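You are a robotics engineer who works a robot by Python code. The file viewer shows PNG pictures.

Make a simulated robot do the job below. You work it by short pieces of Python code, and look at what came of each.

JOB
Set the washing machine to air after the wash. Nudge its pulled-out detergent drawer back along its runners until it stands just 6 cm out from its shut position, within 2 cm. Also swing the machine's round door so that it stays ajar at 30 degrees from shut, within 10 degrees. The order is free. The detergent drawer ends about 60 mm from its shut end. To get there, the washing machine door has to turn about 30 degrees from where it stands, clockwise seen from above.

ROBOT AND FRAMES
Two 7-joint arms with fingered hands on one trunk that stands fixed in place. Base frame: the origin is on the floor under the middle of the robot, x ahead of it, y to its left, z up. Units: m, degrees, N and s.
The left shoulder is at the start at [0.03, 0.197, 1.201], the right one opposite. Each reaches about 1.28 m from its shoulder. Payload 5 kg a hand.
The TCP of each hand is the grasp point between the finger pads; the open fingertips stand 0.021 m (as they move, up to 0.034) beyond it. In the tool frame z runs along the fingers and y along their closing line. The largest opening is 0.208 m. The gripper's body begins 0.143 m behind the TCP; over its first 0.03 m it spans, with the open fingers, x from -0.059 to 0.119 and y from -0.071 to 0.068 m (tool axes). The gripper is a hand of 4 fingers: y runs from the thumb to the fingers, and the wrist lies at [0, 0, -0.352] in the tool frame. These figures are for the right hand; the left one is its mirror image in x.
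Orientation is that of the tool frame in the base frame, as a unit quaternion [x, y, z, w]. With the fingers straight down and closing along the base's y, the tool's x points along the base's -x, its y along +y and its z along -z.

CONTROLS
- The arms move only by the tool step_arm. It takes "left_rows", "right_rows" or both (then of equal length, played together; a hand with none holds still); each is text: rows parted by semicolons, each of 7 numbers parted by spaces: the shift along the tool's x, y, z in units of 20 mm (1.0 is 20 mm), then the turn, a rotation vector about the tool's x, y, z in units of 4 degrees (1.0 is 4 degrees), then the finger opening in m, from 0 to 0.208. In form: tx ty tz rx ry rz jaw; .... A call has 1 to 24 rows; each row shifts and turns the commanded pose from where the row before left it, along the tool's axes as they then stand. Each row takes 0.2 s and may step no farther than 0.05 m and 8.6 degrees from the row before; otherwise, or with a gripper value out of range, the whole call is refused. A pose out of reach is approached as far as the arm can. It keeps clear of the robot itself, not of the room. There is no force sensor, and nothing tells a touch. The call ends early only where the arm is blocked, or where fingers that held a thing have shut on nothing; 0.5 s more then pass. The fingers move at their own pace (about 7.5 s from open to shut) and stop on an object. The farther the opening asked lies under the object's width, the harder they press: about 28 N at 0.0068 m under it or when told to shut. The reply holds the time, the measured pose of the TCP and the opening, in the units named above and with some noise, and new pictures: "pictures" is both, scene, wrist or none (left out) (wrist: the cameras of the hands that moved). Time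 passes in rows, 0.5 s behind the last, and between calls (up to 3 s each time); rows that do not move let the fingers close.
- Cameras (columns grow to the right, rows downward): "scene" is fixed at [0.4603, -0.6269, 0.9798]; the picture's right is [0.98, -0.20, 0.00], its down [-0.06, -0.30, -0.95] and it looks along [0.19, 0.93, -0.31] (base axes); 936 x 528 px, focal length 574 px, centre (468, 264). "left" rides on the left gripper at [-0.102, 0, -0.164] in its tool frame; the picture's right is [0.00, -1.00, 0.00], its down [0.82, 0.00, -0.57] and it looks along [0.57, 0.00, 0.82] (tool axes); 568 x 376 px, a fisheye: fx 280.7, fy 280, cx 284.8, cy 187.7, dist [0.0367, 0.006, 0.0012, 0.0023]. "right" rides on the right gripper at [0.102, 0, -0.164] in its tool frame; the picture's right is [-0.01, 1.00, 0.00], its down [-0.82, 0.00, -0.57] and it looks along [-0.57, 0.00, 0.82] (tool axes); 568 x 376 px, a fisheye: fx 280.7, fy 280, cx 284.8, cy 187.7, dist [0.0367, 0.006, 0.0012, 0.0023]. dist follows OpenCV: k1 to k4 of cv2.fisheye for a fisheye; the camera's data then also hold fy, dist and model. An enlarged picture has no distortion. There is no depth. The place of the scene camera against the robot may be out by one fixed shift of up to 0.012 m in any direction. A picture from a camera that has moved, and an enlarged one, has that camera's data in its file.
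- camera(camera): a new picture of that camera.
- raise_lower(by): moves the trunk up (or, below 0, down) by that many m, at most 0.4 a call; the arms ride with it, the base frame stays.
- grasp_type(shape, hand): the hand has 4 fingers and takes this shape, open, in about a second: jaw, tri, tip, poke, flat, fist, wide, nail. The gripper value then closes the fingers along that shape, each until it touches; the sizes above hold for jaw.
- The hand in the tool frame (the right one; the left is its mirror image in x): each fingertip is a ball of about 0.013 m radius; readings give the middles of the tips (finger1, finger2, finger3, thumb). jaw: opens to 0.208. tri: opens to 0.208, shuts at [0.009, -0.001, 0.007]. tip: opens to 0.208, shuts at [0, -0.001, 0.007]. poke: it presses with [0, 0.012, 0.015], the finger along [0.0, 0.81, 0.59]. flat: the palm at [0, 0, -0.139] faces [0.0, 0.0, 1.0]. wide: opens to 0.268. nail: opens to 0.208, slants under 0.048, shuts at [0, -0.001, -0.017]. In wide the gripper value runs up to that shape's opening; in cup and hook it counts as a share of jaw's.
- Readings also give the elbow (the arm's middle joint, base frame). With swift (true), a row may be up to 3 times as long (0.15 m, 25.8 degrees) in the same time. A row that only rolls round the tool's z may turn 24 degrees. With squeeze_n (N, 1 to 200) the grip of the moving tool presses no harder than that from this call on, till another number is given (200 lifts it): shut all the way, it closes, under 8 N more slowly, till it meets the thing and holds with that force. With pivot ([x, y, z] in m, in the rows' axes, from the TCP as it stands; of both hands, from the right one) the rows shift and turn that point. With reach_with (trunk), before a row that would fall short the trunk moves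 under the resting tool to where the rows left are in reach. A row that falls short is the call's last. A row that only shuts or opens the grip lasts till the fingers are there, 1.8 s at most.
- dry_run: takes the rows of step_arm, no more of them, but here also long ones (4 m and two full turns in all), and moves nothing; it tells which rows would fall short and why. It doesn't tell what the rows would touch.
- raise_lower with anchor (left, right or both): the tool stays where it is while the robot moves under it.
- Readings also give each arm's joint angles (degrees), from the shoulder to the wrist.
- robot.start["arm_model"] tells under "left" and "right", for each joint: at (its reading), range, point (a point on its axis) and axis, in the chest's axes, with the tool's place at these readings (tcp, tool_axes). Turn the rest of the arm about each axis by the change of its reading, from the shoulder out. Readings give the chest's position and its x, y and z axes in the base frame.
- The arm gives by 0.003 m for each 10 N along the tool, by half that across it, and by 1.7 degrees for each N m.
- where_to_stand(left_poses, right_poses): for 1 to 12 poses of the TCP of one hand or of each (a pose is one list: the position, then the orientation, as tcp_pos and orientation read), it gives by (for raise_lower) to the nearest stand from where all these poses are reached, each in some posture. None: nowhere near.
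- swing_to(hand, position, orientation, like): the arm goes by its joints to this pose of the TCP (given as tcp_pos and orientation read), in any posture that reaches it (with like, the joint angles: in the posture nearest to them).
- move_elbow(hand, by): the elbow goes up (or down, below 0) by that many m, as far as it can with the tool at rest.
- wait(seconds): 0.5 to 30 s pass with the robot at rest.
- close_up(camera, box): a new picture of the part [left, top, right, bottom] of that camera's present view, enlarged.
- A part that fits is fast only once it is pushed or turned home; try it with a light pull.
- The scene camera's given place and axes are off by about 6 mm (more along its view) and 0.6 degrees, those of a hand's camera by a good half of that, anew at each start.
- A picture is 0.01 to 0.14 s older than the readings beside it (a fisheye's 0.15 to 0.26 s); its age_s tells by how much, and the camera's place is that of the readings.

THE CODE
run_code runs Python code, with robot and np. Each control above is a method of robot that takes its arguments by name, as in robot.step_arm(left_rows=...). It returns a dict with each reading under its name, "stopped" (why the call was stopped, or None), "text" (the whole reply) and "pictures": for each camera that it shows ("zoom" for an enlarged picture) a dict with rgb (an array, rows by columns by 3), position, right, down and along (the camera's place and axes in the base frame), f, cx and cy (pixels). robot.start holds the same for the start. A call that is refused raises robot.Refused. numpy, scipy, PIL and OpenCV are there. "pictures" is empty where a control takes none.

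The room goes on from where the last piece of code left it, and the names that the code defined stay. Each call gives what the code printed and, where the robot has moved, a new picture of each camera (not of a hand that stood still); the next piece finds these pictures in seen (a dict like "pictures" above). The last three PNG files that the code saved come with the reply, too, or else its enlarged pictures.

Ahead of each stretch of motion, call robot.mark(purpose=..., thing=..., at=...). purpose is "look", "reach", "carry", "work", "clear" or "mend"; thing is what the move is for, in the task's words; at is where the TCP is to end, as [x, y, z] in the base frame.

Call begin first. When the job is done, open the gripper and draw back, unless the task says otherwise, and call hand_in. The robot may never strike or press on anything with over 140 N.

Request:
begin()

```text
The code runs in /workdir/runs/start0.
time: 0.0
left_tcp_pos: [0.7172, 0.5214, 0.973]
left_orientation: [0.001, 1.0, 0.0, -0.001]
left_finger_gap: 0.2076
left_shape: jaw
left_fingertips: [[-0.0371, 0.1168, 0.0086], [-0.0005, 0.1171, 0.0087], [0.037, 0.1165, 0.0078], [0.0005, -0.1195, 0.0062]]
left_joint angles: [10.2, 35.5, -16.8, 78.9, -10.1, 58.9, 71.3]
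left_elbow: [0.3357, 0.3836, 1.5227]
right_tcp_pos: [0.7758, -0.1028, 0.9642]
right_orientation: [0.001, 1.0, -0.002, 0.0]
right_finger_gap: 0.2077
right_shape: jaw
right_fingertips: [[0.0365, 0.1162, 0.0093], [-0.0006, 0.116, 0.009], [-0.0366, 0.1159, 0.0092], [0.0, -0.1193, 0.0062]]
right_joint angles: [-11.6, 44.9, -2.6, 81.4, -21.1, 58.8, -68.5]
right_elbow: [0.3907, -0.2349, 1.5144]
trunk travel left (down, up): [-0.053, 0.437]
chest position: [0.0054, 0.0009, 1.1991]
chest axes: [[1.0, -0.0002, -0.0046], [0.0002, 1.0, -0.0014], [0.0046, 0.0014, 1.0]]
at 0 s; pictures: scene, right, left
```

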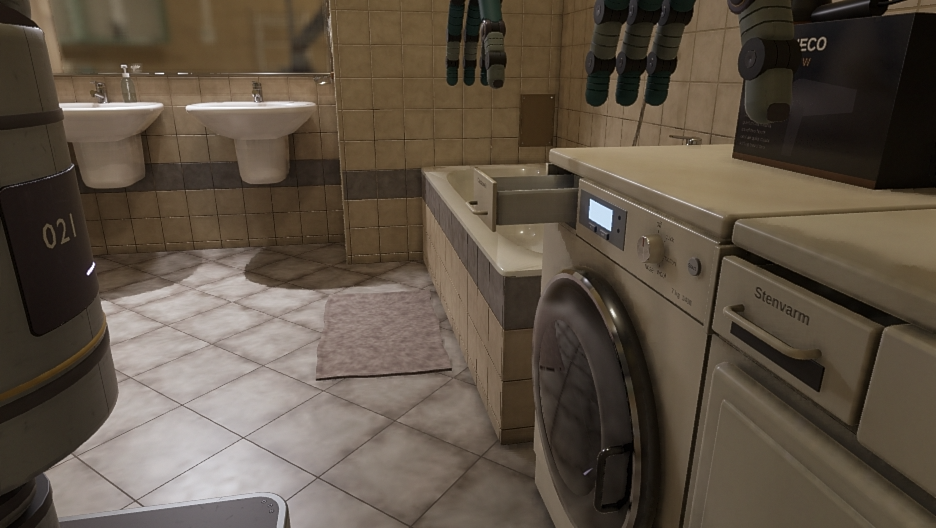

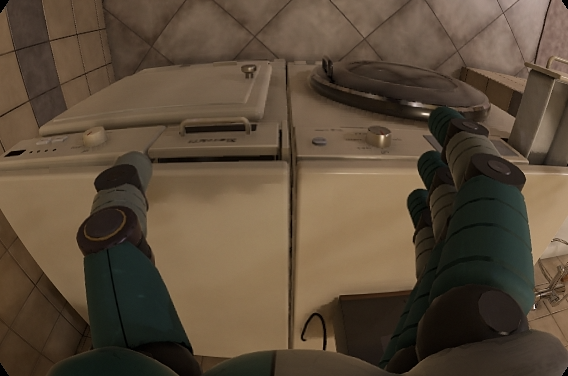

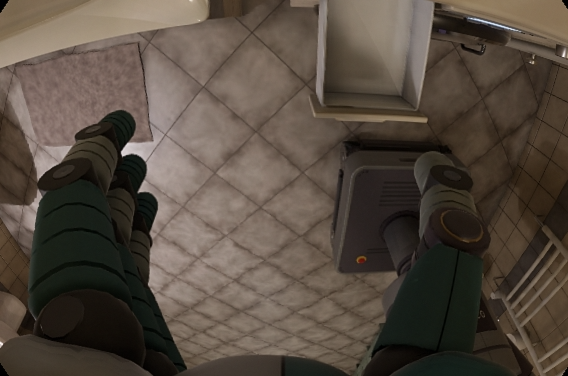

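```python
from PIL import Image
import json
s=robot.start
print(s.keys())
for k,v in s['pictures'].items():
    print(k,{a:(b if a!='rgb' else b.shape) for a,b in v.items()})
print(json.dumps(s['arm_model'],default=str))
def save(p,name,scale=1):
    im=Image.fromarray(p['rgb'])
    if scale!=1: im=im.resize((int(im.width*scale),int(im.height*scale)),Image.LANCZOS)
    im.save(name)
z1=robot.close_up(camera='scene',box=[440,130,660,270])['pictures']['zoom']
z2=robot.close_up(camera='scene',box=[480,250,740,528])['pictures']['zoom']
z3=robot.close_up(camera='scene',box=[550,420,680,528])['pictures']['zoom']
for z in (z1,z2,z3): print({a:(b if a!='rgb' else b.shape) for a,b in z.items()})
save(z1,'a.png');save(z2,'b.png');save(z3,'c.png')
```

```text
dict_keys(['stopped', 'text', 'time', 'left_tcp_pos', 'left_orientation', 'left_finger_gap', 'left_shape', 'left_fingertips', 'left_joint angles', 'left_elbow', 'right_tcp_pos', 'right_orientation', 'right_finger_gap', 'right_shape', 'right_fingertips', 'right_joint angles', 'right_elbow', 'trunk travel left (down, up)', 'chest position', 'chest axes', 'pictures', 'arm_model'])
scene {'position': array([ 0.4603, -0.6269,  0.9798]), 'right': array([ 0.9807, -0.1953,  0.    ]), 'down': array([-0.0605, -0.3038, -0.9508]), 'along': array([ 0.1857,  0.9325, -0.3097]), 'f': 574.2, 'cx': 468.0, 'cy': 264.0, 'age_s': 0.087, 'rgb': (528, 936, 3)}
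right {'position': array([ 0.6727, -0.1019,  1.1293]), 'right': array([ 5.7e-03,  1.0e+00, -8.0e-04]), 'down': array([ 0.8217, -0.0042,  0.5699]), 'along': array([ 0.5699, -0.0039, -0.8217]), 'f': 280.7, 'cx': 284.8, 'cy': 187.7, 'fy': 280.0, 'dist': array([0.0367, 0.006 , 0.0012, 0.0023]), 'model': 'fisheye', 'age_s': 0.222, 'rgb': (376, 568, 3)}
left {'position': array([0.8196, 0.5228, 1.1362]), 'right': array([ 0.005 , -1.    ,  0.0022]), 'down': array([-0.8202, -0.0028,  0.572 ]), 'along': array([-0.572 , -0.0046, -0.8203]), 'f': 280.7, 'cx': 284.8, 'cy': 187.7, 'fy': 280.0, 'dist': array([0.0367, 0.006 , 0.0012, 0.0023]), 'model': 'fisheye', 'age_s': 0.18, 'rgb': (376, 568, 3)}
{"left": {"at": [10.16, 35.53, -16.77, 78.86, -10.11, 58.9, 71.35], "range": [[-129.0, 129.0], [-84.0, 118.0], [-147.0, 147.0], [2.0, 147.0], [-164.0, 164.0], [-115.0, 115.0], [-172.0, 172.0]], "point": [[0.0253, 0.1344, -0.1652], [0.0245, 0.1952, 0.0021], [0.1061, 0.249, 0.1072], [0.3276, 0.3832, 0.3239], [0.4608, 0.4361, 0.2884], [0.7057, 0.5185, 0.1354], [0.7063, 0.5186, 0.0654]], "axis": [[-0.0043, 0.3416, 0.9398], [-0.1748, 0.9251, -0.3371], [-0.5687, -0.3743, -0.7325], [-0.3993, 0.9041, -0.1521], [-0.8155, -0.2745, 0.5095], [-0.3196, 0.9475, -0.0011], [-0.0081, -0.0016, 1.0]], "slides": [false, false, false, false, false, false, false], "tcp": [0.7086, 0.5191, -0.2167], "tool_axes": [[-1.0, 0.0002, -0.0081], [0.0002, 1.0, 0.0016], [0.0081, 0.0016, -1.0]]}, "right": {"at": [-11.57, 44.89, -2.62, 81.43, -21.1, 58.76, -68.54], "range": [[-129.0, 129.0], [-84.0, 118.0], [-147.0, 147.0], [2.0, 147.0], [-164.0, 164.0], [-115.0, 115.0], [-172.0, 172.0]], "point": [[0.0253, -0.1372, -0.1656], [0.0245, -0.1985, 0.0016], [0.1233, -0.2144, 0.1045], [0.3841, -0.2372, 0.3177], [0.522, -0.1998, 0.28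], [0.7622, -0.1056, 0.1264], [0.7628, -0.1055, 0.0564]], "axis": [[0.0043, 0.3442, -0.9389], [-0.2021, 0.9198, 0.3363], [0.6882, -0.1109, 0.717], [-0.17, 0.9361, 0.308], [0.8001, 0.3136, -0.5115], [-0.3657, 0.9307, -0.0014], [0.0083, 0.0018, -1.0]], "slides": [false, false, false, false, false, false, false], "tcp": [0.7651, -0.105, -0.2258], "tool_axes": [[-1.0, 0.0001, -0.0083], [0.0001, 1.0, 0.0017], [0.0083, 0.0018, -1.0]]}}
{'position': array([ 0.4603, -0.6269,  0.9798]), 'right': array([ 0.9807, -0.1953,  0.    ]), 'down': array([-0.0605, -0.3038, -0.9508]), 'along': array([ 0.1857,  0.9325, -0.3097]), 'f': 2165.6, 'cx': 158.7, 'cy': 505.4, 'age_s': 0.087, 'rgb': (528, 936, 3)}
{'position': array([ 0.4603, -0.6269,  0.9798]), 'right': array([ 0.9807, -0.1953,  0.    ]), 'down': array([-0.0605, -0.3038, -0.9508]), 'along': array([ 0.1857,  0.9325, -0.3097]), 'f': 1090.6, 'cx': 198.3, 'cy': 26.6, 'age_s': 0.087, 'rgb': (528, 936, 3)}
{'position': array([ 0.4603, -0.6269,  0.9798]), 'right': array([ 0.9807, -0.1953,  0.    ]), 'down': array([-0.0605, -0.3038, -0.9508]), 'along': array([ 0.1857,  0.9325, -0.3097]), 'f': 2807.3, 'cx': -250.7, 'cy': -762.7, 'age_s': 0.087, 'rgb': (528, 936, 3)}
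at 0 s; pictures: a.png, b.png, c.png
```

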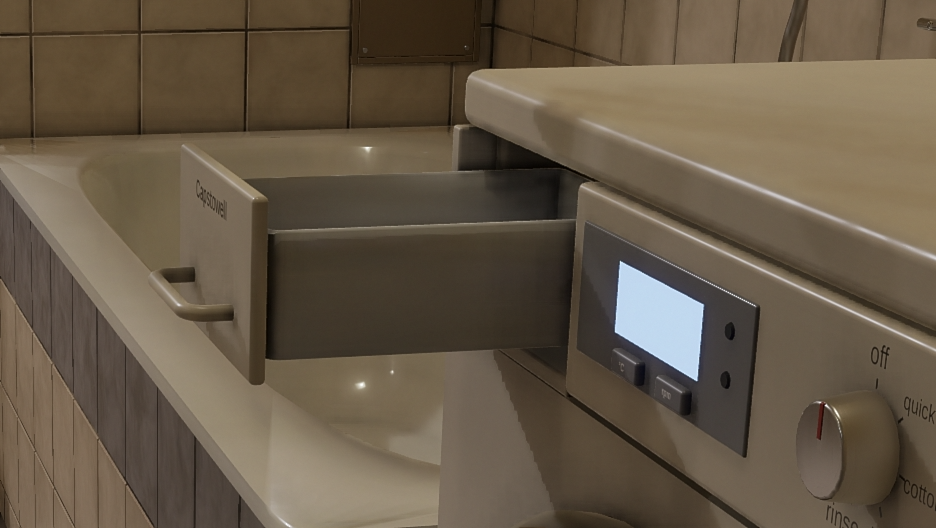

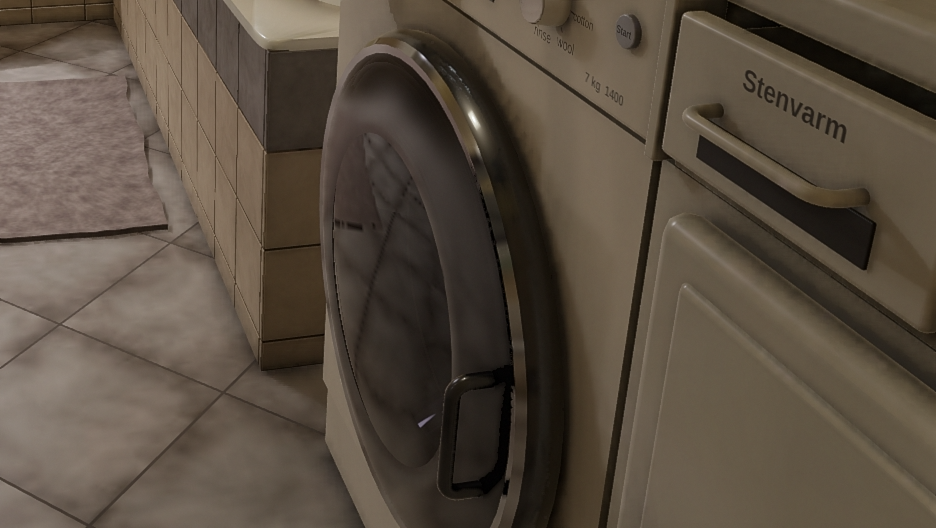

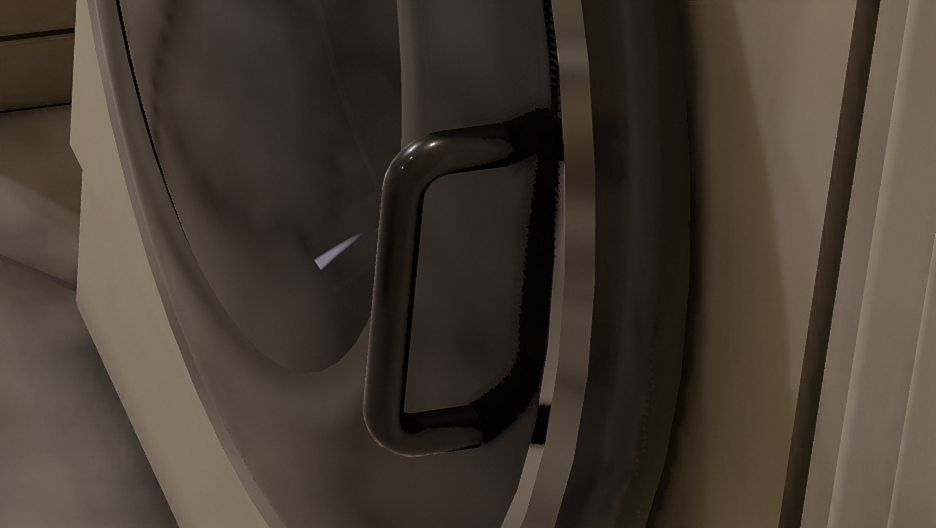

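```python
r1=robot.close_up(camera='right',box=[290,30,430,130])['pictures']['zoom']
r2=robot.close_up(camera='right',box=[430,30,568,190])['pictures']['zoom']
l1=robot.close_up(camera='left',box=[280,0,480,135])['pictures']['zoom']
l2=robot.close_up(camera='left',box=[430,0,560,85])['pictures']['zoom']
for z in (r1,r2,l1,l2): print({a:(b if a!='rgb' else b.shape) for a,b in z.items()})
def bright(p,name,g=0.65):
    a=(np.clip((p['rgb']/255.)**g,0,1)*255).astype(np.uint8); Image.fromarray(a).save(name)
bright(r1,'a.png');bright(r2,'b.png');bright(l1,'c.png');bright(l2,'l2.png')
bright(l1,'c.png')
```

```text
{'position': array([ 0.6727, -0.1019,  1.1293]), 'right': array([ 5.7e-03,  1.0e+00, -8.0e-04]), 'down': array([ 0.8217, -0.0042,  0.5699]), 'along': array([ 0.5699, -0.0039, -0.8217]), 'f': 933.4, 'cx': -17.7, 'cy': 699.8, 'age_s': 0.222, 'rgb': (568, 568, 3)}
{'position': array([ 0.6727, -0.1019,  1.1293]), 'right': array([ 5.7e-03,  1.0e+00, -8.0e-04]), 'down': array([ 0.8217, -0.0042,  0.5699]), 'along': array([ 0.5699, -0.0039, -0.8217]), 'f': 508.5, 'cx': -286.0, 'cy': 519.2, 'age_s': 0.222, 'rgb': (568, 568, 3)}
{'position': array([0.8196, 0.5228, 1.1362]), 'right': array([ 0.005 , -1.    ,  0.0022]), 'down': array([-0.8202, -0.0028,  0.572 ]), 'along': array([-0.572 , -0.0046, -0.8203]), 'f': 576.3, 'cx': 11.1, 'cy': 606.9, 'age_s': 0.18, 'rgb': (568, 568, 3)}
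{'position': array([0.8196, 0.5228, 1.1362]), 'right': array([ 0.005 , -1.    ,  0.0022]), 'down': array([-0.8202, -0.0028,  0.572 ]), 'along': array([-0.572 , -0.0046, -0.8203]), 'f': 513.9, 'cx': -302.4, 'cy': 688.3, 'age_s': 0.18, 'rgb': (568, 568, 3)}
at 0 s; pictures: b.png, l2.png, c.png
```

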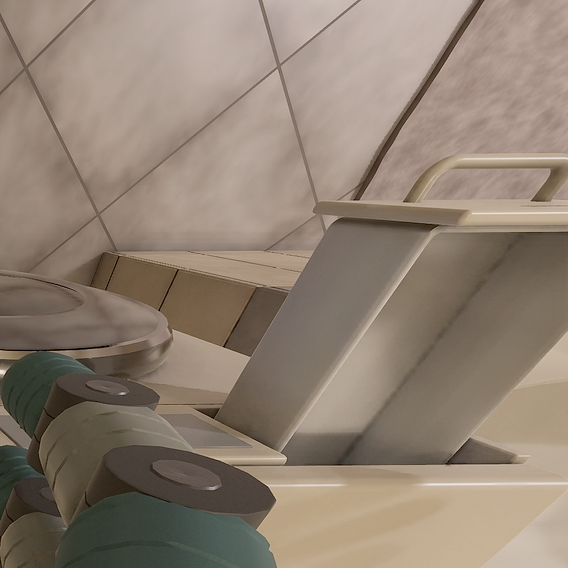

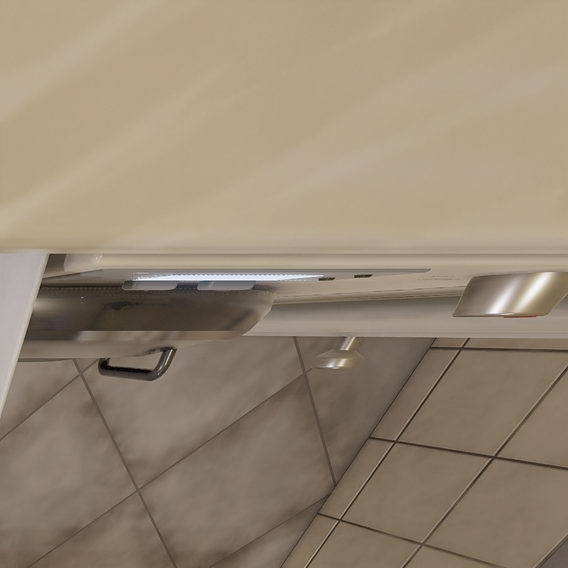

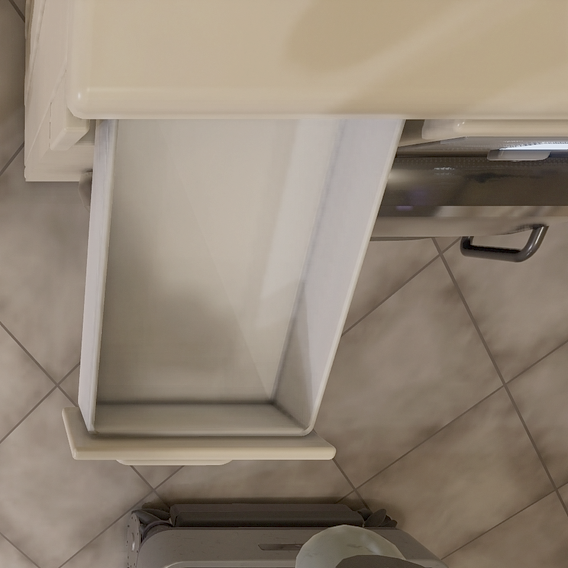

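View /workdir/runs/start0/a.png

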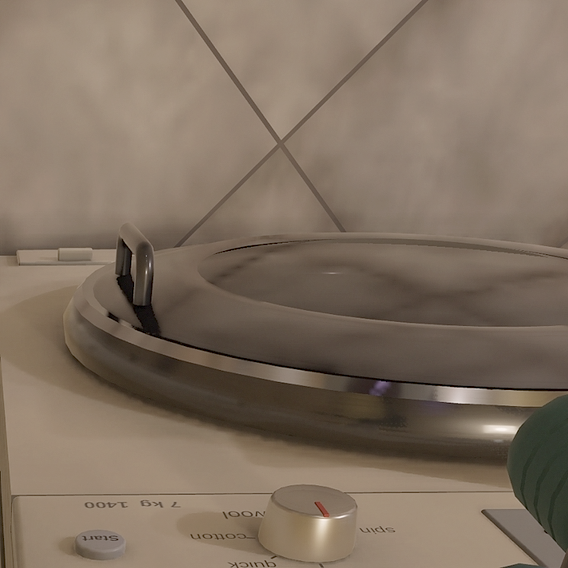

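```python
import cv2
from scipy.spatial.transform import Rotation as R
np.set_printoptions(precision=4,suppress=True)
def ray(p,u,v):
    if p.get('model')=='fisheye':
        K=np.array([[p['f'],0,p['cx']],[0,p['fy'],p['cy']],[0,0,1.]])
        x,y=cv2.fisheye.undistortPoints(np.array([[[u,v]]],float),K,np.array(p['dist'],float))[0,0]
    else: x,y=(u-p['cx'])/p['f'],(v-p['cy'])/p['f']
    d=x*np.array(p['right'])+y*np.array(p['down'])+np.array(p['along'])
    return np.array(p['position']),d/np.linalg.norm(d)
def proj(p,X):
    d=np.array(X)-p['position']; c=np.array([d@p['right'],d@p['down'],d@p['along']])
    if p.get('model')=='fisheye':
        K=np.array([[p['f'],0,p['cx']],[0,p['fy'],p['cy']],[0,0,1.]])
        return cv2.fisheye.distortPoints(np.array([[c[:2]/c[2]]]),K,np.array(p['dist'],float))[0,0]
    return np.array([p['cx']+p['f']*c[0]/c[2],p['cy']+p['f']*c[1]/c[2]])
def tri(*obs):
    A=np.zeros((3,3));b=np.zeros(3);rs=[]
    for p,u,v in obs:
        o,d=ray(p,u,v);M=np.eye(3)-np.outer(d,d);A+=M;b+=M@o;rs.append((o,M))
    X=np.linalg.solve(A,b)
    return X,np.array([np.linalg.norm(M@(X-o)) for o,M in rs])
def onplane(p,u,v,ax,val):
    o,d=ray(p,u,v);return o+d*(val-o[ax])/d[ax]
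print('plate top near',tri((z1,259,197),(l1,333,454),(r2,466,216)))
print('plate top far',tri((z1,186,146),(l1,77,454)))
print('plate bot near',tri((z1,257,382),(r2,316,208)))
print('handle up',tri((z3,410,163),(r1,143,250),(l1,523,256),(l2,155,375)))
print('handle lo',tri((z3,390,432),(r1,125,231),(l1,467,249),(l2,104,370)))
print('handle up base',tri((z3,510,143),(r1,142,302),(l1,541,229),(l2,170,350)))
print('knob face',tri((z1,818,450),(r1,314,501)))
print('panel top corner',tri((z1,584,185),(l1,428,135),(r2,283,457)))
print('top corner',tri((z1,470,74),(l1,77,110),(r2,565,480)))
print('start',tri((z2,624,32),(r1,99,540)))
print('display top +y corner',tri((z1,585,221),(l2,100,269)))
print('display top -y corner',tri((z1,758,306),(l2,430,269)))
print('left strip top',tri((z1,456,127),(r2,528,456),(l1,80,130)))
```

```text
plate top near (array([0.6975, 0.3253, 0.8013]), array([0.0068, 0.0031, 0.0064]))
plate top far (array([0.6978, 0.4832, 0.8071]), array([0.0019, 0.0019]))
plate bot near (array([0.6954, 0.3078, 0.725 ]), array([0.003, 0.003]))
handle up (array([0.7805, 0.0087, 0.4685]), array([0.0062, 0.0082, 0.0032, 0.0026]))
handle lo (array([0.7812, 0.0068, 0.3773]), array([0.0043, 0.0062, 0.0022, 0.002 ]))
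handle up base (array([0.8069, 0.0078, 0.4744]), array([0.0063, 0.006 , 0.0046, 0.0042]))
knob face (array([0.8253, 0.034 , 0.7657]), array([0.0004, 0.0004]))
panel top corner (array([0.8509, 0.3255, 0.7986]), array([0.01  , 0.0072, 0.0089]))
top corner (array([0.8531, 0.492 , 0.8316]), array([0.0087, 0.0043, 0.0095]))
start (array([ 0.8411, -0.0541,  0.7691]), array([0., 0.]))
display top +y corner (array([0.8479, 0.3127, 0.7935]), array([0.0014, 0.0014]))
display top -y corner (array([0.8491, 0.1383, 0.7916]), array([0.0017, 0.0017]))
left strip top (array([0.847 , 0.4894, 0.8064]), array([0.0063, 0.007 , 0.0024]))
at 0 s; pictures: none, as the robot has not moved
```

```python
def zoom(cam,box): return robot.close_up(camera=cam,box=box)['pictures']['zoom']
z4=zoom('scene',[455,155,611,243])
z5=zoom('scene',[690,225,936,460])
r3=zoom('right',[130,100,330,180])
bright(z4,'a.png');bright(z5,'b.png');bright(r3,'c.png')
```

```text
at 0 s; pictures: a.png, b.png, c.png
```

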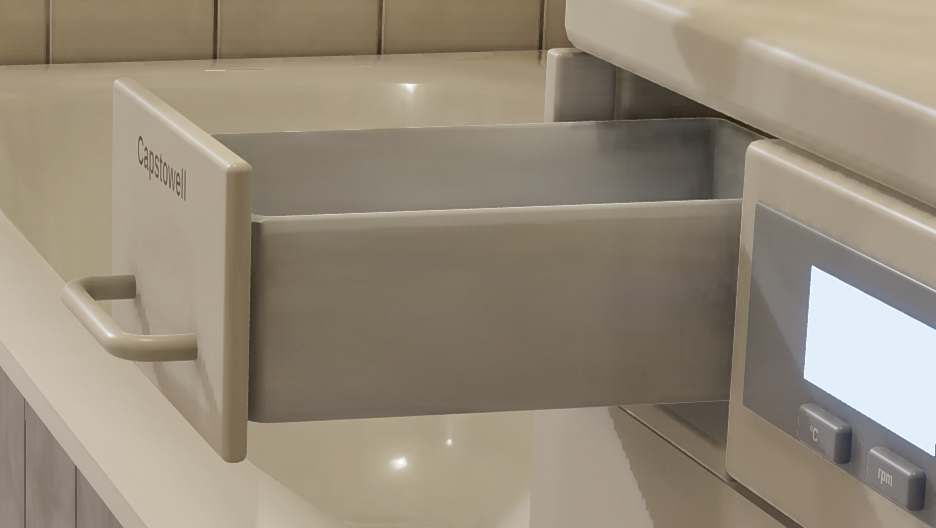

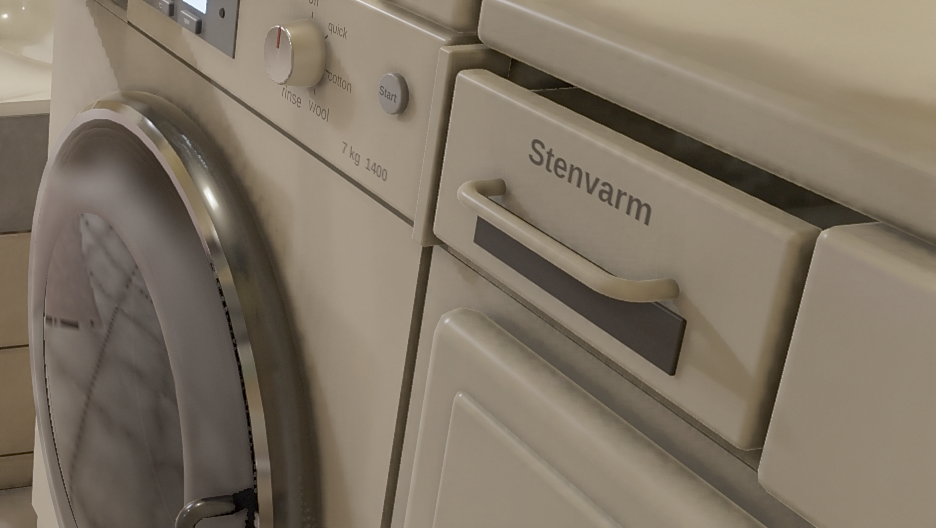

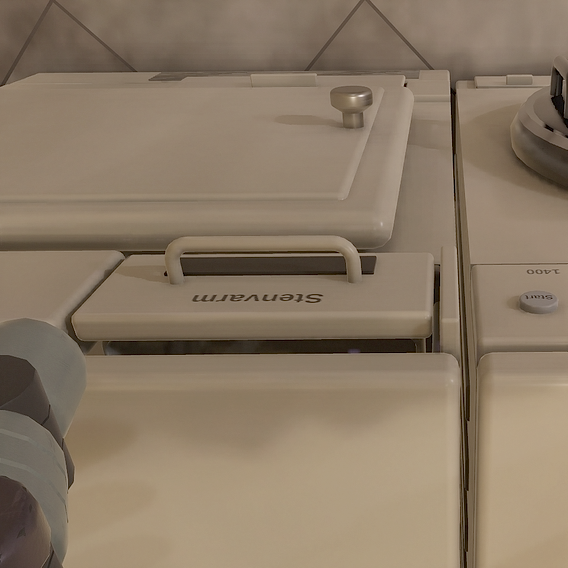

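```python
for n,(u,v,y) in dict(plate_front_near=(226,170,.32),plate_back_near=(251,168,.32),panel=(747,146,.32),plate_far=(114,82,.485),strip=(547,52,.49),plate_bot=(222,458,.32),panel_bot=(726,472,.32),hb_near=(196,347,.355),hb_far=(135,287,.45),h_near=(112,345,.36),h_far=(72,292,.445),body_far=(530,440,.5)).items():
    print(n,onplane(z4,u,v,1,y))
print('hb',tri((z4,196,347),(r2,414,202)),tri((z4,135,287),(r2,542,200)))
for n,(u,v,z) in dict(pf1=(77,459,.803),pf2=(333,459,.803),panel=(440,137,.80),strip=(80,133,.80),top1=(85,118,.83),top2=(560,119,.83)).items(): print('L',n,onplane(l1,u,v,2,z))
def ori(pitch,yaw):
    # pitch: fingers' angle below horizontal, yaw: heading of fingers
    return R.from_euler('z',yaw,degrees=True)*R.from_euler('y',90+pitch,degrees=True)
print(ori(90,0).as_quat(),ori(0,0).as_matrix())
def pose(p,pitch,yaw): return list(p)+list(ori(pitch,yaw).as_quat())
for pit in (0,10,20):
  for yaw in (0,8):
    ps=[pose([.775,.008,.423],pit,yaw),pose([.70,.008,.423],pit,yaw),pose([.58,.09,.423],pit,yaw-30),pose([.52,.12,.44],pit,yaw-30)]
    print(pit,yaw,robot.where_to_stand(left_poses=ps)['text'])
```

```text
plate_front_near [0.6918 0.32   0.8073]
plate_back_near [0.6991 0.32   0.8076]
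panel [0.8484 0.32   0.8089]
plate_far [0.6938 0.485  0.8077]
strip [0.8444 0.49   0.8126]
plate_bot [0.6917 0.32   0.7228]
panel_bot [0.848  0.32   0.7103]
hb_near [0.6918 0.355  0.748 ]
hb_far [0.6936 0.45   0.7464]
h_near [0.6672 0.36   0.7486]
h_far [0.6718 0.445  0.7467]
body_far [0.8475 0.5    0.6747]
hb (array([0.6914, 0.3423, 0.7501]), array([0.0026, 0.0026])) (array([0.6903, 0.4207, 0.7516]), array([0.003, 0.003]))
L pf1 [0.6952 0.4821 0.803 ]
L pf2 [0.6959 0.3288 0.803 ]
L panel [0.8459 0.3275 0.8   ]
L strip [0.8465 0.4911 0.8   ]
L top1 [0.8488 0.4922 0.83  ]
L top2 [0.8495 0.2984 0.83  ]
[0. 1. 0. 0.] [[ 0.  0.  1.]
 [ 0.  1.  0.]
 [-1.  0.  0.]]
0 0 by: None
0 8 by: None
10 0 by: None
10 8 by: None
20 0 by: 0.0
20 8 by: 0.0
at 0 s; pictures: scene
```

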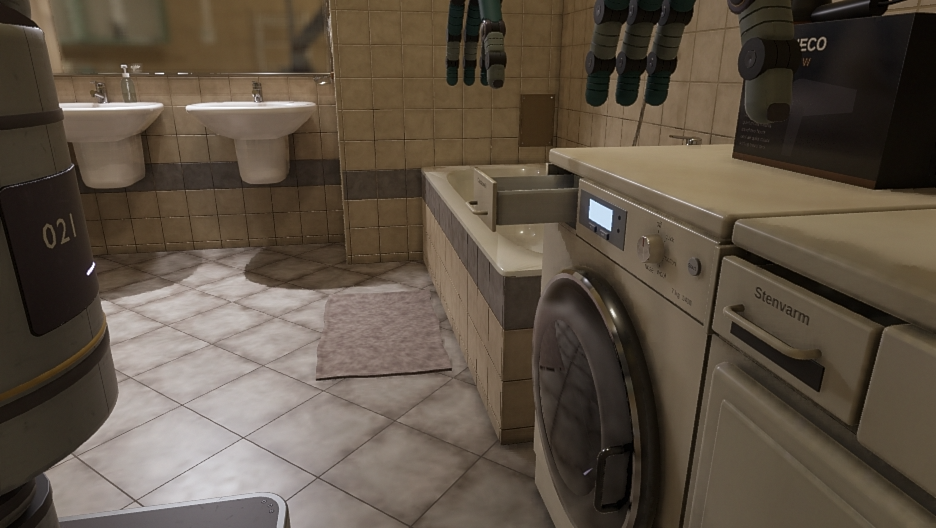

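```python
for hand in ('left','right'):
  for pit in (0,10,15,20,30,45):
    out=[]
    for p,yaw in (([.775,.008,.423],8),([.775,.008,.423],0),([.68,.03,.423],-12),([.58,.09,.423],-30),([.58,.09,.423],-15),([.58,.09,.423],0),([.53,.12,.44],-30),([.53,.09,.44],0)):
        out.append(robot.where_to_stand(**{hand+'_poses':[pose(p,pit,yaw)]})['by'])
    print(hand,pit,out)
L0=s['pictures']['left'];S0=s['pictures']['scene'];R0=s['pictures']['right']
print('base corner',tri((S0,280,497),(L0,347,155)))
```

```text
left 0 [None, None, None, 0.0, None, None, 0.0, None]
left 10 [None, None, None, 0.0, 0.0, None, 0.0, None]
left 15 [None, None, 0.0, 0.0, 0.0, None, 0.0, None]
left 20 [0.0, 0.0, 0.0, 0.0, 0.0, 0.0, 0.0, 0.0]
left 30 [0.0, 0.0, 0.0, 0.0, 0.0, 0.0, 0.0, 0.0]
left 45 [0.0, 0.0, 0.0, 0.0, 0.0, 0.0, 0.0, 0.0]
right 0 [None, None, None, None, None, None, None, None]
right 10 [None, None, None, None, None, None, None, None]
right 15 [0.0, None, None, None, None, None, None, None]
right 20 [0.0, 0.0, None, None, None, None, None, None]
right 30 [0.0, 0.0, 0.0, None, 0.0, 0.0, None, 0.0]
right 45 [0.0, 0.0, 0.0, 0.0, 0.0, 0.0, 0.0, 0.0]
base corner (array([0.3126, 0.2909, 0.2351]), array([0.0239, 0.0239]))
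at 0 s; pictures: scene
```

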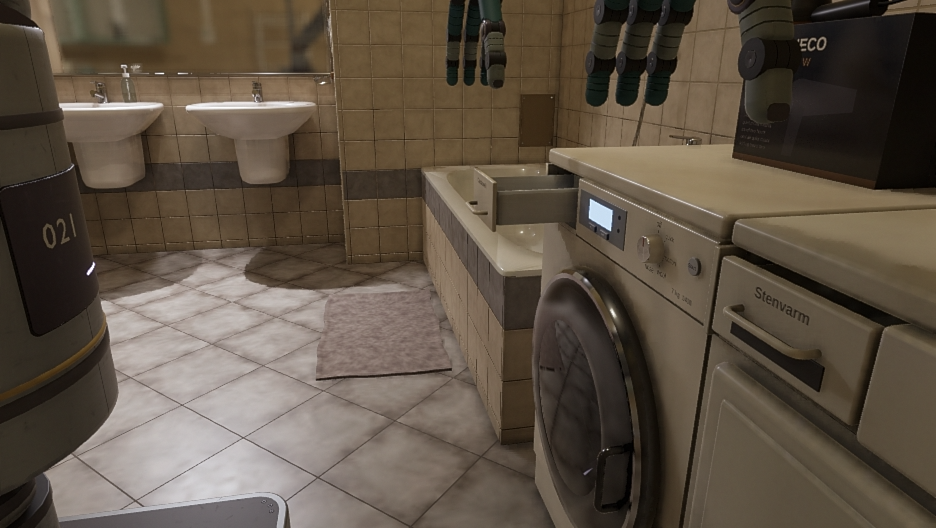

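```python
from scipy.spatial.transform import Slerp
last=dict(s)
def cur(): return np.array(last['left_tcp_pos'],float),R.from_quat(last['left_orientation'])
def mkrows(poses,jaw,start=None):
    p,r=start or cur();rows=[]
    for i,(q,o) in enumerate(poses):
        t=r.inv().apply(np.array(q)-p)/.02;w=np.degrees((r.inv()*o).as_rotvec())/4
        j=jaw[i] if hasattr(jaw,'__len__') else jaw
        rows.append(' '.join('%.4f'%x for x in [*t,*w,j]));p,r=np.array(q),o
    return '; '.join(rows)
def bez(pts,r0,r1,n,ease=.6):
    pts=[np.array(x,float) for x in pts];sl=Slerp([0,1],R.concatenate([r0,r1]));out=[]
    for i in range(1,n+1):
        u=i/n;t=min(1,(1-ease)*u+ease*(3*u*u-2*u**3));P=pts
        while len(P)>1:P=[a*(1-t)+b*t for a,b in zip(P,P[1:])]
        out.append((P[0],sl(t)))
    return out
def show(r):
    last.update({k:v for k,v in r.items() if k!='pictures'})
    for k in ('stopped','time','left_tcp_pos','left_orientation','left_finger_gap','left_fingertips','left_joint angles','left_elbow','chest position'): print(k,r.get(k))
    p,o=cur();print('tips base',p+o.apply(np.array(last['left_fingertips'])))
p0,o0=cur()
goal=[.645,.405,.796]
path=bez([p0,[.62,.43,.84],goal],o0,ori(50,0),22)
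d=robot.dry_run(left_rows=mkrows(path,.05));print(d['text'])
robot.mark(purpose='reach',thing='detergent drawer',at=goal)
show(robot.grasp_type(shape='tip',hand='left'))
show(robot.step_arm(left_rows=mkrows(path,.05)))
```

```text
every row is in reach
left fingertips at the last pose, as now bent (base frame): [[0.678, 0.521, 0.815], [0.65, 0.521, 0.791], [0.621, 0.521, 0.767], [0.649, 0.284, 0.793]]
stopped None
time 0.9
left_tcp_pos [0.717, 0.5218, 0.9727]
left_orientation [0.001, 1.0, 0.0, -0.001]
left_finger_gap 0.2077
left_fingertips [[-0.0376, 0.1622, -0.018], [-0.0005, 0.1171, 0.0087], [0.037, 0.1619, -0.0175], [0.0005, -0.1195, 0.0062]]
left_joint angles [10.2, 35.6, -16.8, 78.8, -10.1, 59.0, 71.3]
left_elbow [0.3335, 0.3859, 1.5196]
chest position [0.0054, 0.0009, 1.1991]
tips base [[0.755  0.6839 0.9906]
 [0.7177 0.6389 0.964 ]
 [0.6804 0.6838 0.9903]
 [0.7162 0.4023 0.9665]]
stopped None
time 6.7
left_tcp_pos [0.6463, 0.4048, 0.7975]
left_orientation [-0.002, 0.94, -0.003, 0.342]
left_finger_gap 0.0503
left_fingertips [[-0.0367, 0.1642, -0.0199], [-0.0001, 0.0377, 0.008], [0.0367, 0.156, -0.0124], [0.0002, -0.0399, 0.0061]]
left_joint angles [28.1, 34.8, -4.2, 131.8, -16.1, -31.5, 69.5]
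left_elbow [0.2982, 0.4605, 1.4967]
chest position [0.0057, 0.002, 1.199]
tips base [[0.6614 0.5693 0.8352]
 [0.6515 0.4425 0.7912]
 [0.6099 0.5606 0.7823]
 [0.6501 0.3649 0.793 ]]
at 7 s; pictures: scene, left
```

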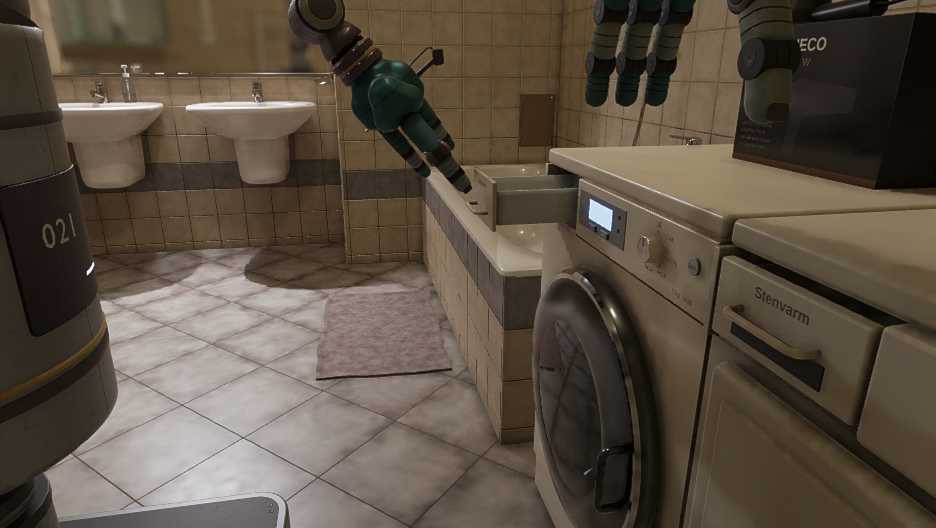

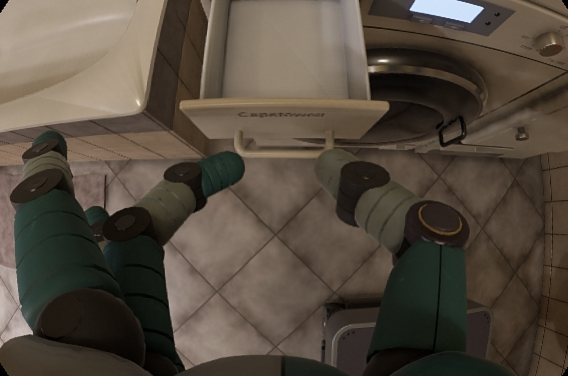

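```python
l3=zoom('left',[170,0,400,180]); l4=zoom('left',[380,20,520,160]); z6=zoom('scene',[430,150,600,240])
bright(l3,'a.png');bright(l4,'b.png');bright(z6,'c.png')
p,o=cur();T=p+o.apply(np.array(last['left_fingertips']))
print([proj(z6,t) for t in T],[proj(l3,t) for t in T])
```

```text
[array([112.9838,  15.415 ]), array([147.2393, 188.7136]), array([-15.8786, 162.737 ]), array([185.836 , 224.1256])] [array([-316.8252,  416.1728]), array([173.1506, 482.0706]), array([-153.5088,  596.9881]), array([393.4769, 486.9625])]
at 7 s; pictures: a.png, b.png, c.png
```

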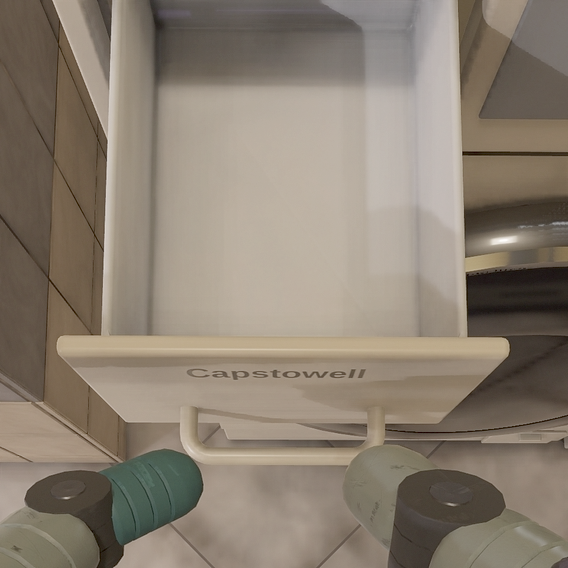

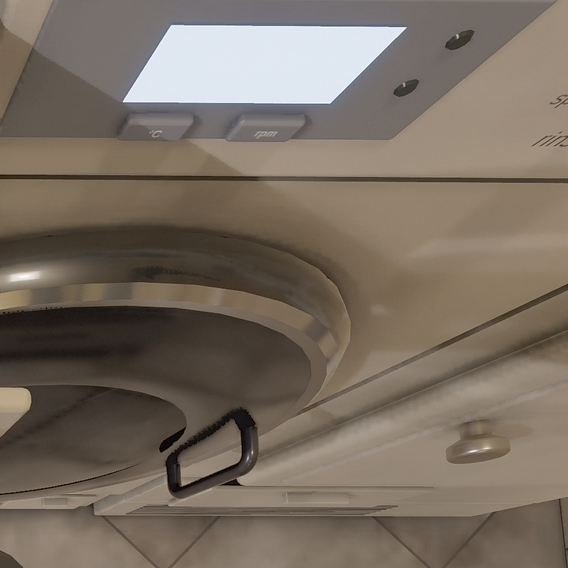

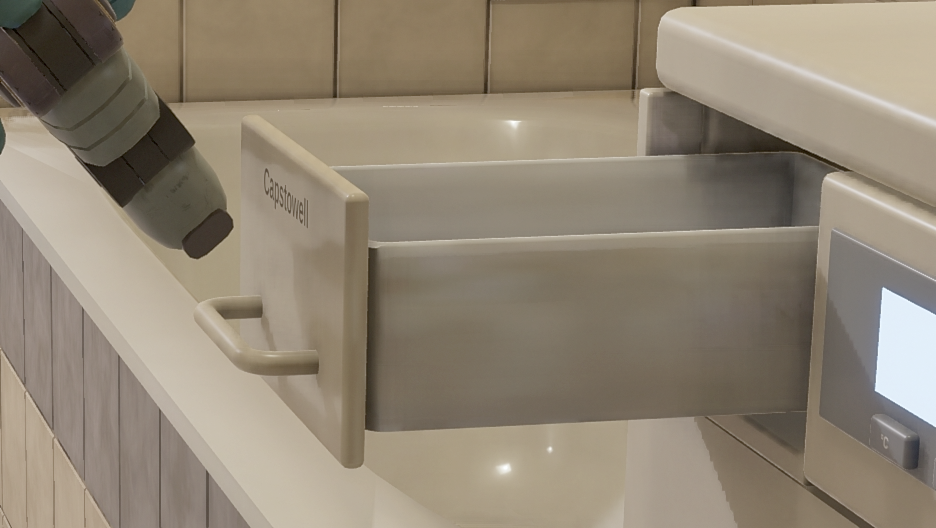

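```python
print('top near',tri((l1,333,454),(l3,505,346)))
print('top far',tri((l1,77,454),(l3,61,345)))
print('bot far',tri((l1,64,412),(l3,124,419)))
print('screen top -y',tri((l2,325,276),(l4,407,27)),tri((l2,325,276),(l4,407,27),(z1,704,305)))
print('screen top +y',tri((l2,142,276),(l4,171,25)),tri((l2,142,276),(l4,171,25),(z1,620,261)))
print('handle up',tri((z3,410,163),(r1,143,250),(l1,523,256),(l4,247,463)))
print('handle lo',tri((z3,390,432),(r1,125,231),(l1,467,249),(l4,176,491)))
print('panel bottom',onplane(l3,520,151,2,.708))
```

```text
top near (array([0.6982, 0.328 , 0.8009]), array([0.0005, 0.0005]))
top far (array([0.6973, 0.4813, 0.7993]), array([0.0006, 0.0006]))
bot far (array([0.6962, 0.4828, 0.7112]), array([0.0001, 0.0001]))
screen top -y (array([0.8454, 0.1793, 0.779 ]), array([0.0009, 0.0009])) (array([0.8459, 0.1803, 0.7814]), array([0.0019, 0.002 , 0.0032]))
screen top +y (array([0.8455, 0.2686, 0.7747]), array([0.0073, 0.0073])) (array([0.8458, 0.2706, 0.78  ]), array([0.0086, 0.0071, 0.0052]))
handle up (array([0.7812, 0.0082, 0.47  ]), array([0.0052, 0.0082, 0.0046, 0.003 ]))
handle lo (array([0.7823, 0.0071, 0.3775]), array([0.0039, 0.0068, 0.0022, 0.0034]))
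panel bottom [0.8451 0.2781 0.708 ]
at 7 s; pictures: none, as the robot has not moved
```

```python
p0,o0=cur();n=15;path=[]
for i in range(1,n+1):
    u=i/n;t=.3*u+.7*(3*u*u-2*u**3);x=p0[0]+(.769-p0[0])*t
    k=min(1,(x-p0[0])/.027);k=k*(2-k)
    path.append(([x,.405,p0[2]+(.788-p0[2])*k],ori(50,0)))
robot.mark(purpose='work',thing='detergent drawer',at=[.769,.405,.788])
show(robot.step_arm(left_rows=mkrows(path,.05)))
z7=zoom('scene',[480,150,636,238]);l5=zoom('left',[150,20,420,200])
bright(z7,'a.png');bright(l5,'b.png')
```

```text
stopped None
time 10.2
left_tcp_pos [0.7666, 0.4045, 0.7878]
left_orientation [-0.001, 0.94, 0.002, 0.342]
left_finger_gap 0.051
left_fingertips [[-0.0367, 0.1642, -0.0199], [-0.0001, 0.0377, 0.008], [0.0374, 0.1639, -0.0199], [0.0003, -0.041, 0.006]]
left_joint angles [22.1, 41.4, -4.0, 115.7, -10.6, -21.7, 69.9]
left_elbow [0.3536, 0.4353, 1.4609]
chest position [0.0049, 0.0012, 1.1987]
tips base [[0.7814 0.5686 0.8271]
 [0.7717 0.4422 0.7819]
 [0.7246 0.5683 0.7795]
 [0.7704 0.3635 0.7829]]
at 10 s; pictures: scene, left, a.png, b.png
```

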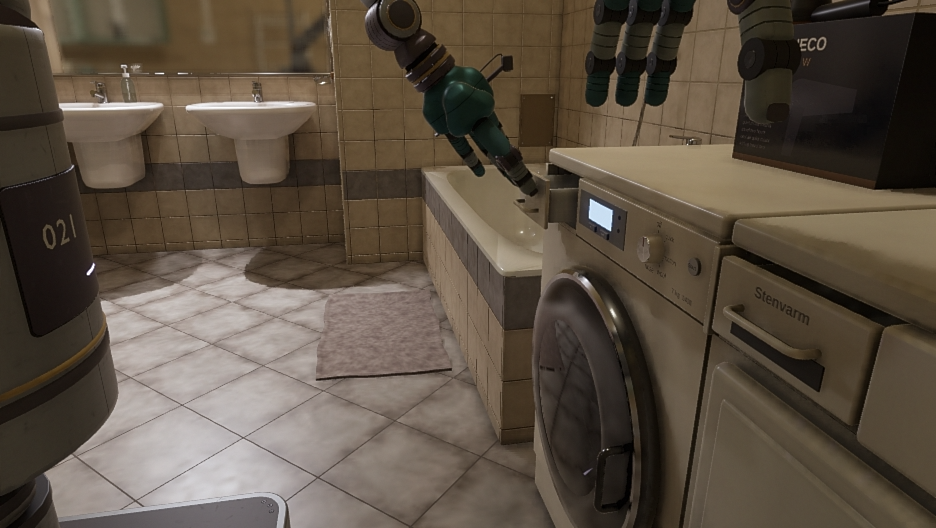

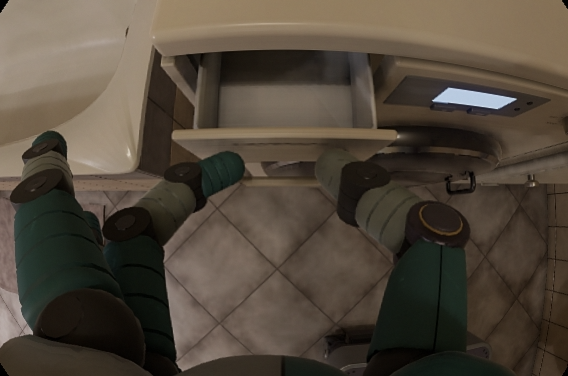

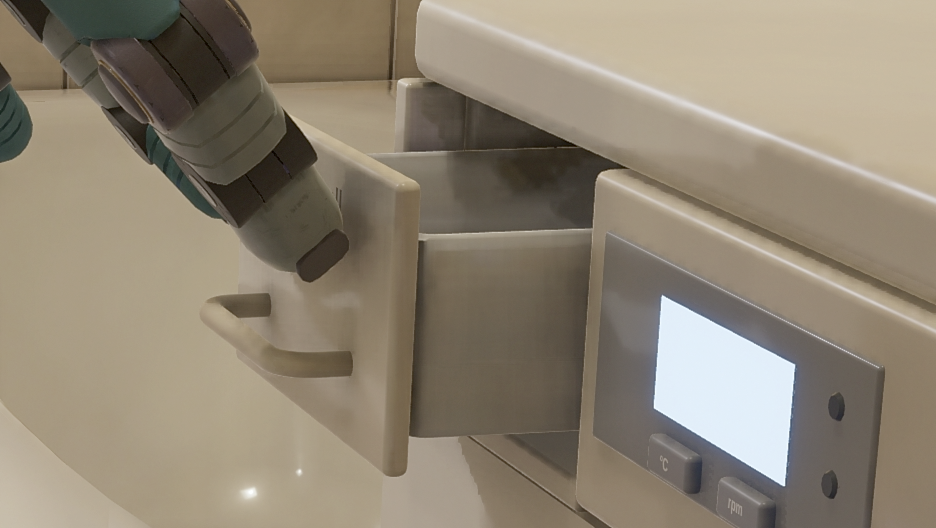

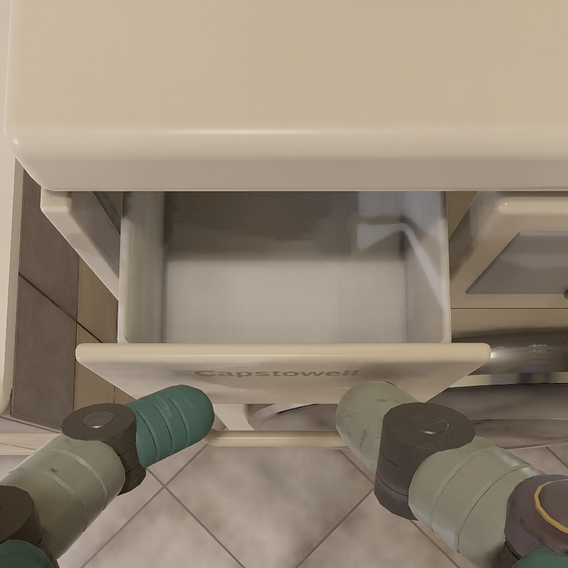

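```python
print('scene plate',onplane(z7,394,189,1,.325),'panel',onplane(z7,595,177,1,.325))
print('left plate',onplane(l5,280,360,2,.800),'panel',onplane(l5,530,213,2,.800),'strip',onplane(l5,55,210,2,.803))
l6=zoom('left',[380,110,520,220]);z8=zoom('scene',[510,255,680,528]);
bright(l6,'a.png');bright(z8,'b.png',.55)
# ring fit: inner edge of the bright rim
obs=[(r1,u,v) for u,v in [(95,290),(120,318),(200,350),(300,369),(400,381),(500,388),(300,236),(450,238)]]+[(z2,u,v) for u,v in [(385,53),(420,72),(460,135),(490,220),(508,330),(511,400),(505,490),(352,75)]]+[(l4,u,v) for u,v in [(0,313),(100,306),(200,313),(280,340),(310,375),(295,405)]]
from scipy.optimize import least_squares
def res(q):
    return [np.hypot(*(onplane(p,u,v,0,q[0])[1:]-q[1:3]))-q[3] for p,u,v in obs]
def res2(q):
    a=np.linspace(0,2*np.pi,3000);C=np.c_[np.full_like(a,q[0]),q[1]+q[3]*np.cos(a),q[2]+q[3]*np.sin(a)];out=[]
    for (p,u,v),sg in zip(obs,np.sign(res(q))):
        o,d=ray(p,u,v);out.append(sg*np.linalg.norm(np.cross(C-o,d),axis=1).min())
    return out
f=least_squares(res2,[.81,.2,.42,.21],diff_step=1e-3);print(f.x,f.fun)
```

```text
scene plate [0.7881 0.325  0.8063] panel [0.8499 0.325  0.8078]
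left plate [0.7892 0.405  0.8   ] panel [0.8479 0.3088 0.8   ] strip [0.8458 0.4908 0.803 ]
[0.8164 0.2136 0.4148 0.2346] [ 0.0005  0.0009  0.002   0.0008 -0.0001 -0.0006  0.0035  0.0044  0.0019
  0.0041  0.004   0.0034  0.0005 -0.0015 -0.0027 -0.004  -0.0016 -0.0013
 -0.0015 -0.0028 -0.0009 -0.001 ]
at 10 s; pictures: a.png, b.png
```

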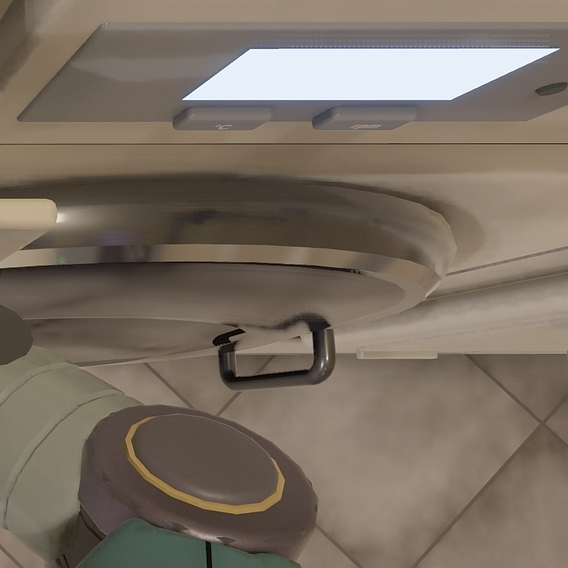

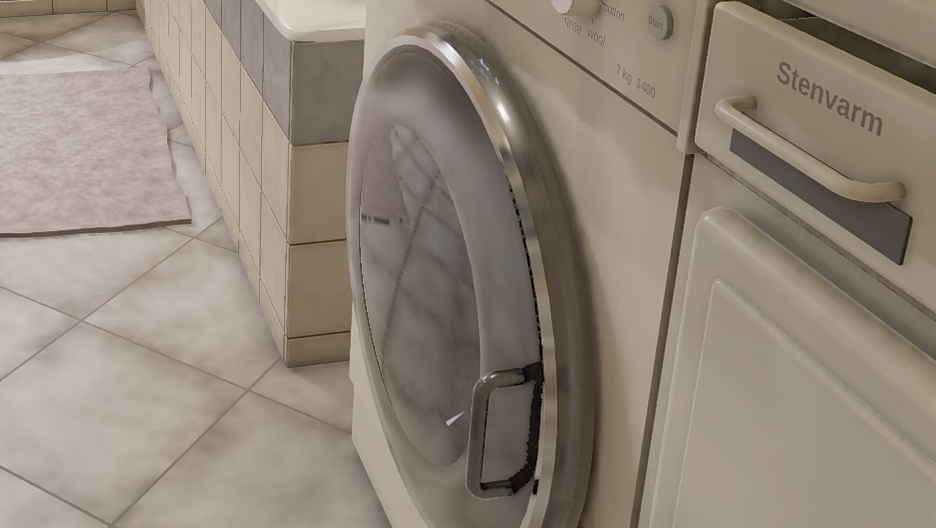

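```python
print('door +y edge',onplane(l1,80,188,2,.42), onplane(r2,173,338,0,.83))
print('handle',tri((l1,523,256),(l4,247,463),(l6,321,374),(z3,410,163)),tri((l1,467,249),(l4,176,491),(l6,229,381),(z3,390,432)))
p0,o0=cur()
goal=[.725,.005,.44]
path=bez([p0,[.64,.39,.80],[.62,.02,.53],goal],o0,ori(27,5),20)
print(max(np.linalg.norm(a[0]-b[0]) for a,b in zip(path,path[1:])))
ext=[(np.array([.778,.008,.425]),ori(27,5)),(np.array([.67,.035,.425]),ori(27,-10)),(np.array([.575,.095,.425]),ori(27,-25)),(np.array([.51,.125,.48]),ori(27,-25))]
print(robot.dry_run(left_rows=mkrows(path+ext,.05))['text'])
```

```text
door +y edge [0.834 0.452 0.42 ] [0.83   0.3998 0.5578]
handle (array([0.7822, 0.0128, 0.4731]), array([0.0031, 0.0013, 0.0015, 0.0007])) (array([0.7834, 0.011 , 0.3796]), array([0.0016, 0.001 , 0.0011, 0.0006]))
0.04819949579853784
every row is in reach
left fingertips at the last pose, as now bent (base frame): [[0.579, 0.275, 0.522], [0.533, 0.156, 0.476], [0.549, 0.289, 0.456], [0.498, 0.087, 0.476]]
at 10 s; pictures: scene
```

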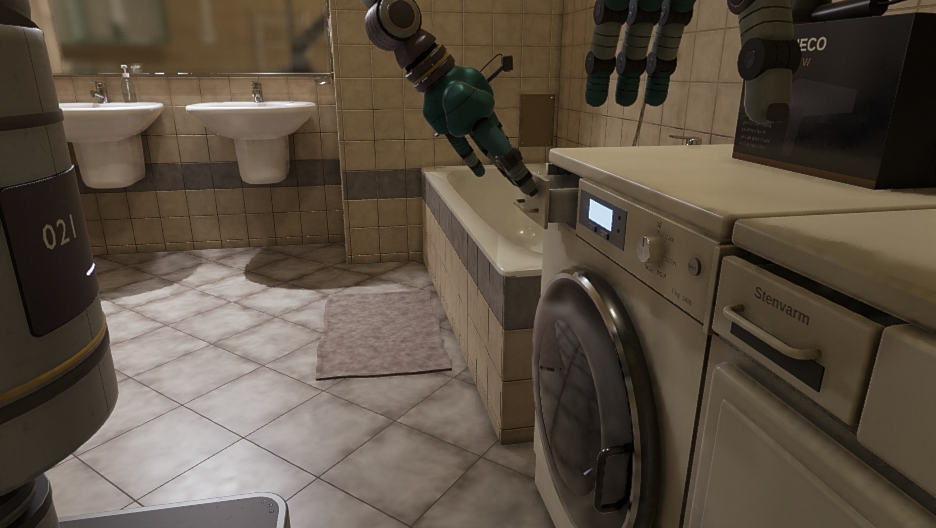

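```python
goal=[.725,.007,.44]
path=bez([p0,[.64,.39,.80],[.62,.02,.53],goal],o0,ori(27,5),22)
robot.mark(purpose='reach',thing='washing machine door handle',at=goal)
show(robot.step_arm(left_rows=mkrows(path,.045)))
z9=zoom('scene',[520,410,680,528]);l7=zoom('left',[200,50,370,210])
bright(z9,'a.png',.55);bright(l7,'b.png',.55)
```

```text
stopped None
time 15.8
left_tcp_pos [0.7246, 0.0066, 0.4408]
left_orientation [-0.035, 0.851, 0.026, 0.523]
left_finger_gap 0.0445
left_fingertips [[-0.0367, 0.1642, -0.0199], [0.001, 0.0351, 0.0078], [0.0374, 0.1639, -0.0199], [-0.0005, -0.0376, 0.0056]]
left_joint angles [7.7, 109.3, 6.0, 84.3, 6.7, -81.0, 63.3]
left_elbow [0.4631, 0.1813, 0.9938]
chest position [0.0047, -0.0009, 1.1983]
tips base [[ 0.7092  0.1698  0.4838]
 [ 0.728   0.0422  0.4367]
 [ 0.6758  0.1671  0.4177]
 [ 0.7331 -0.0304  0.4384]]
at 16 s; pictures: scene, left, a.png, b.png
```

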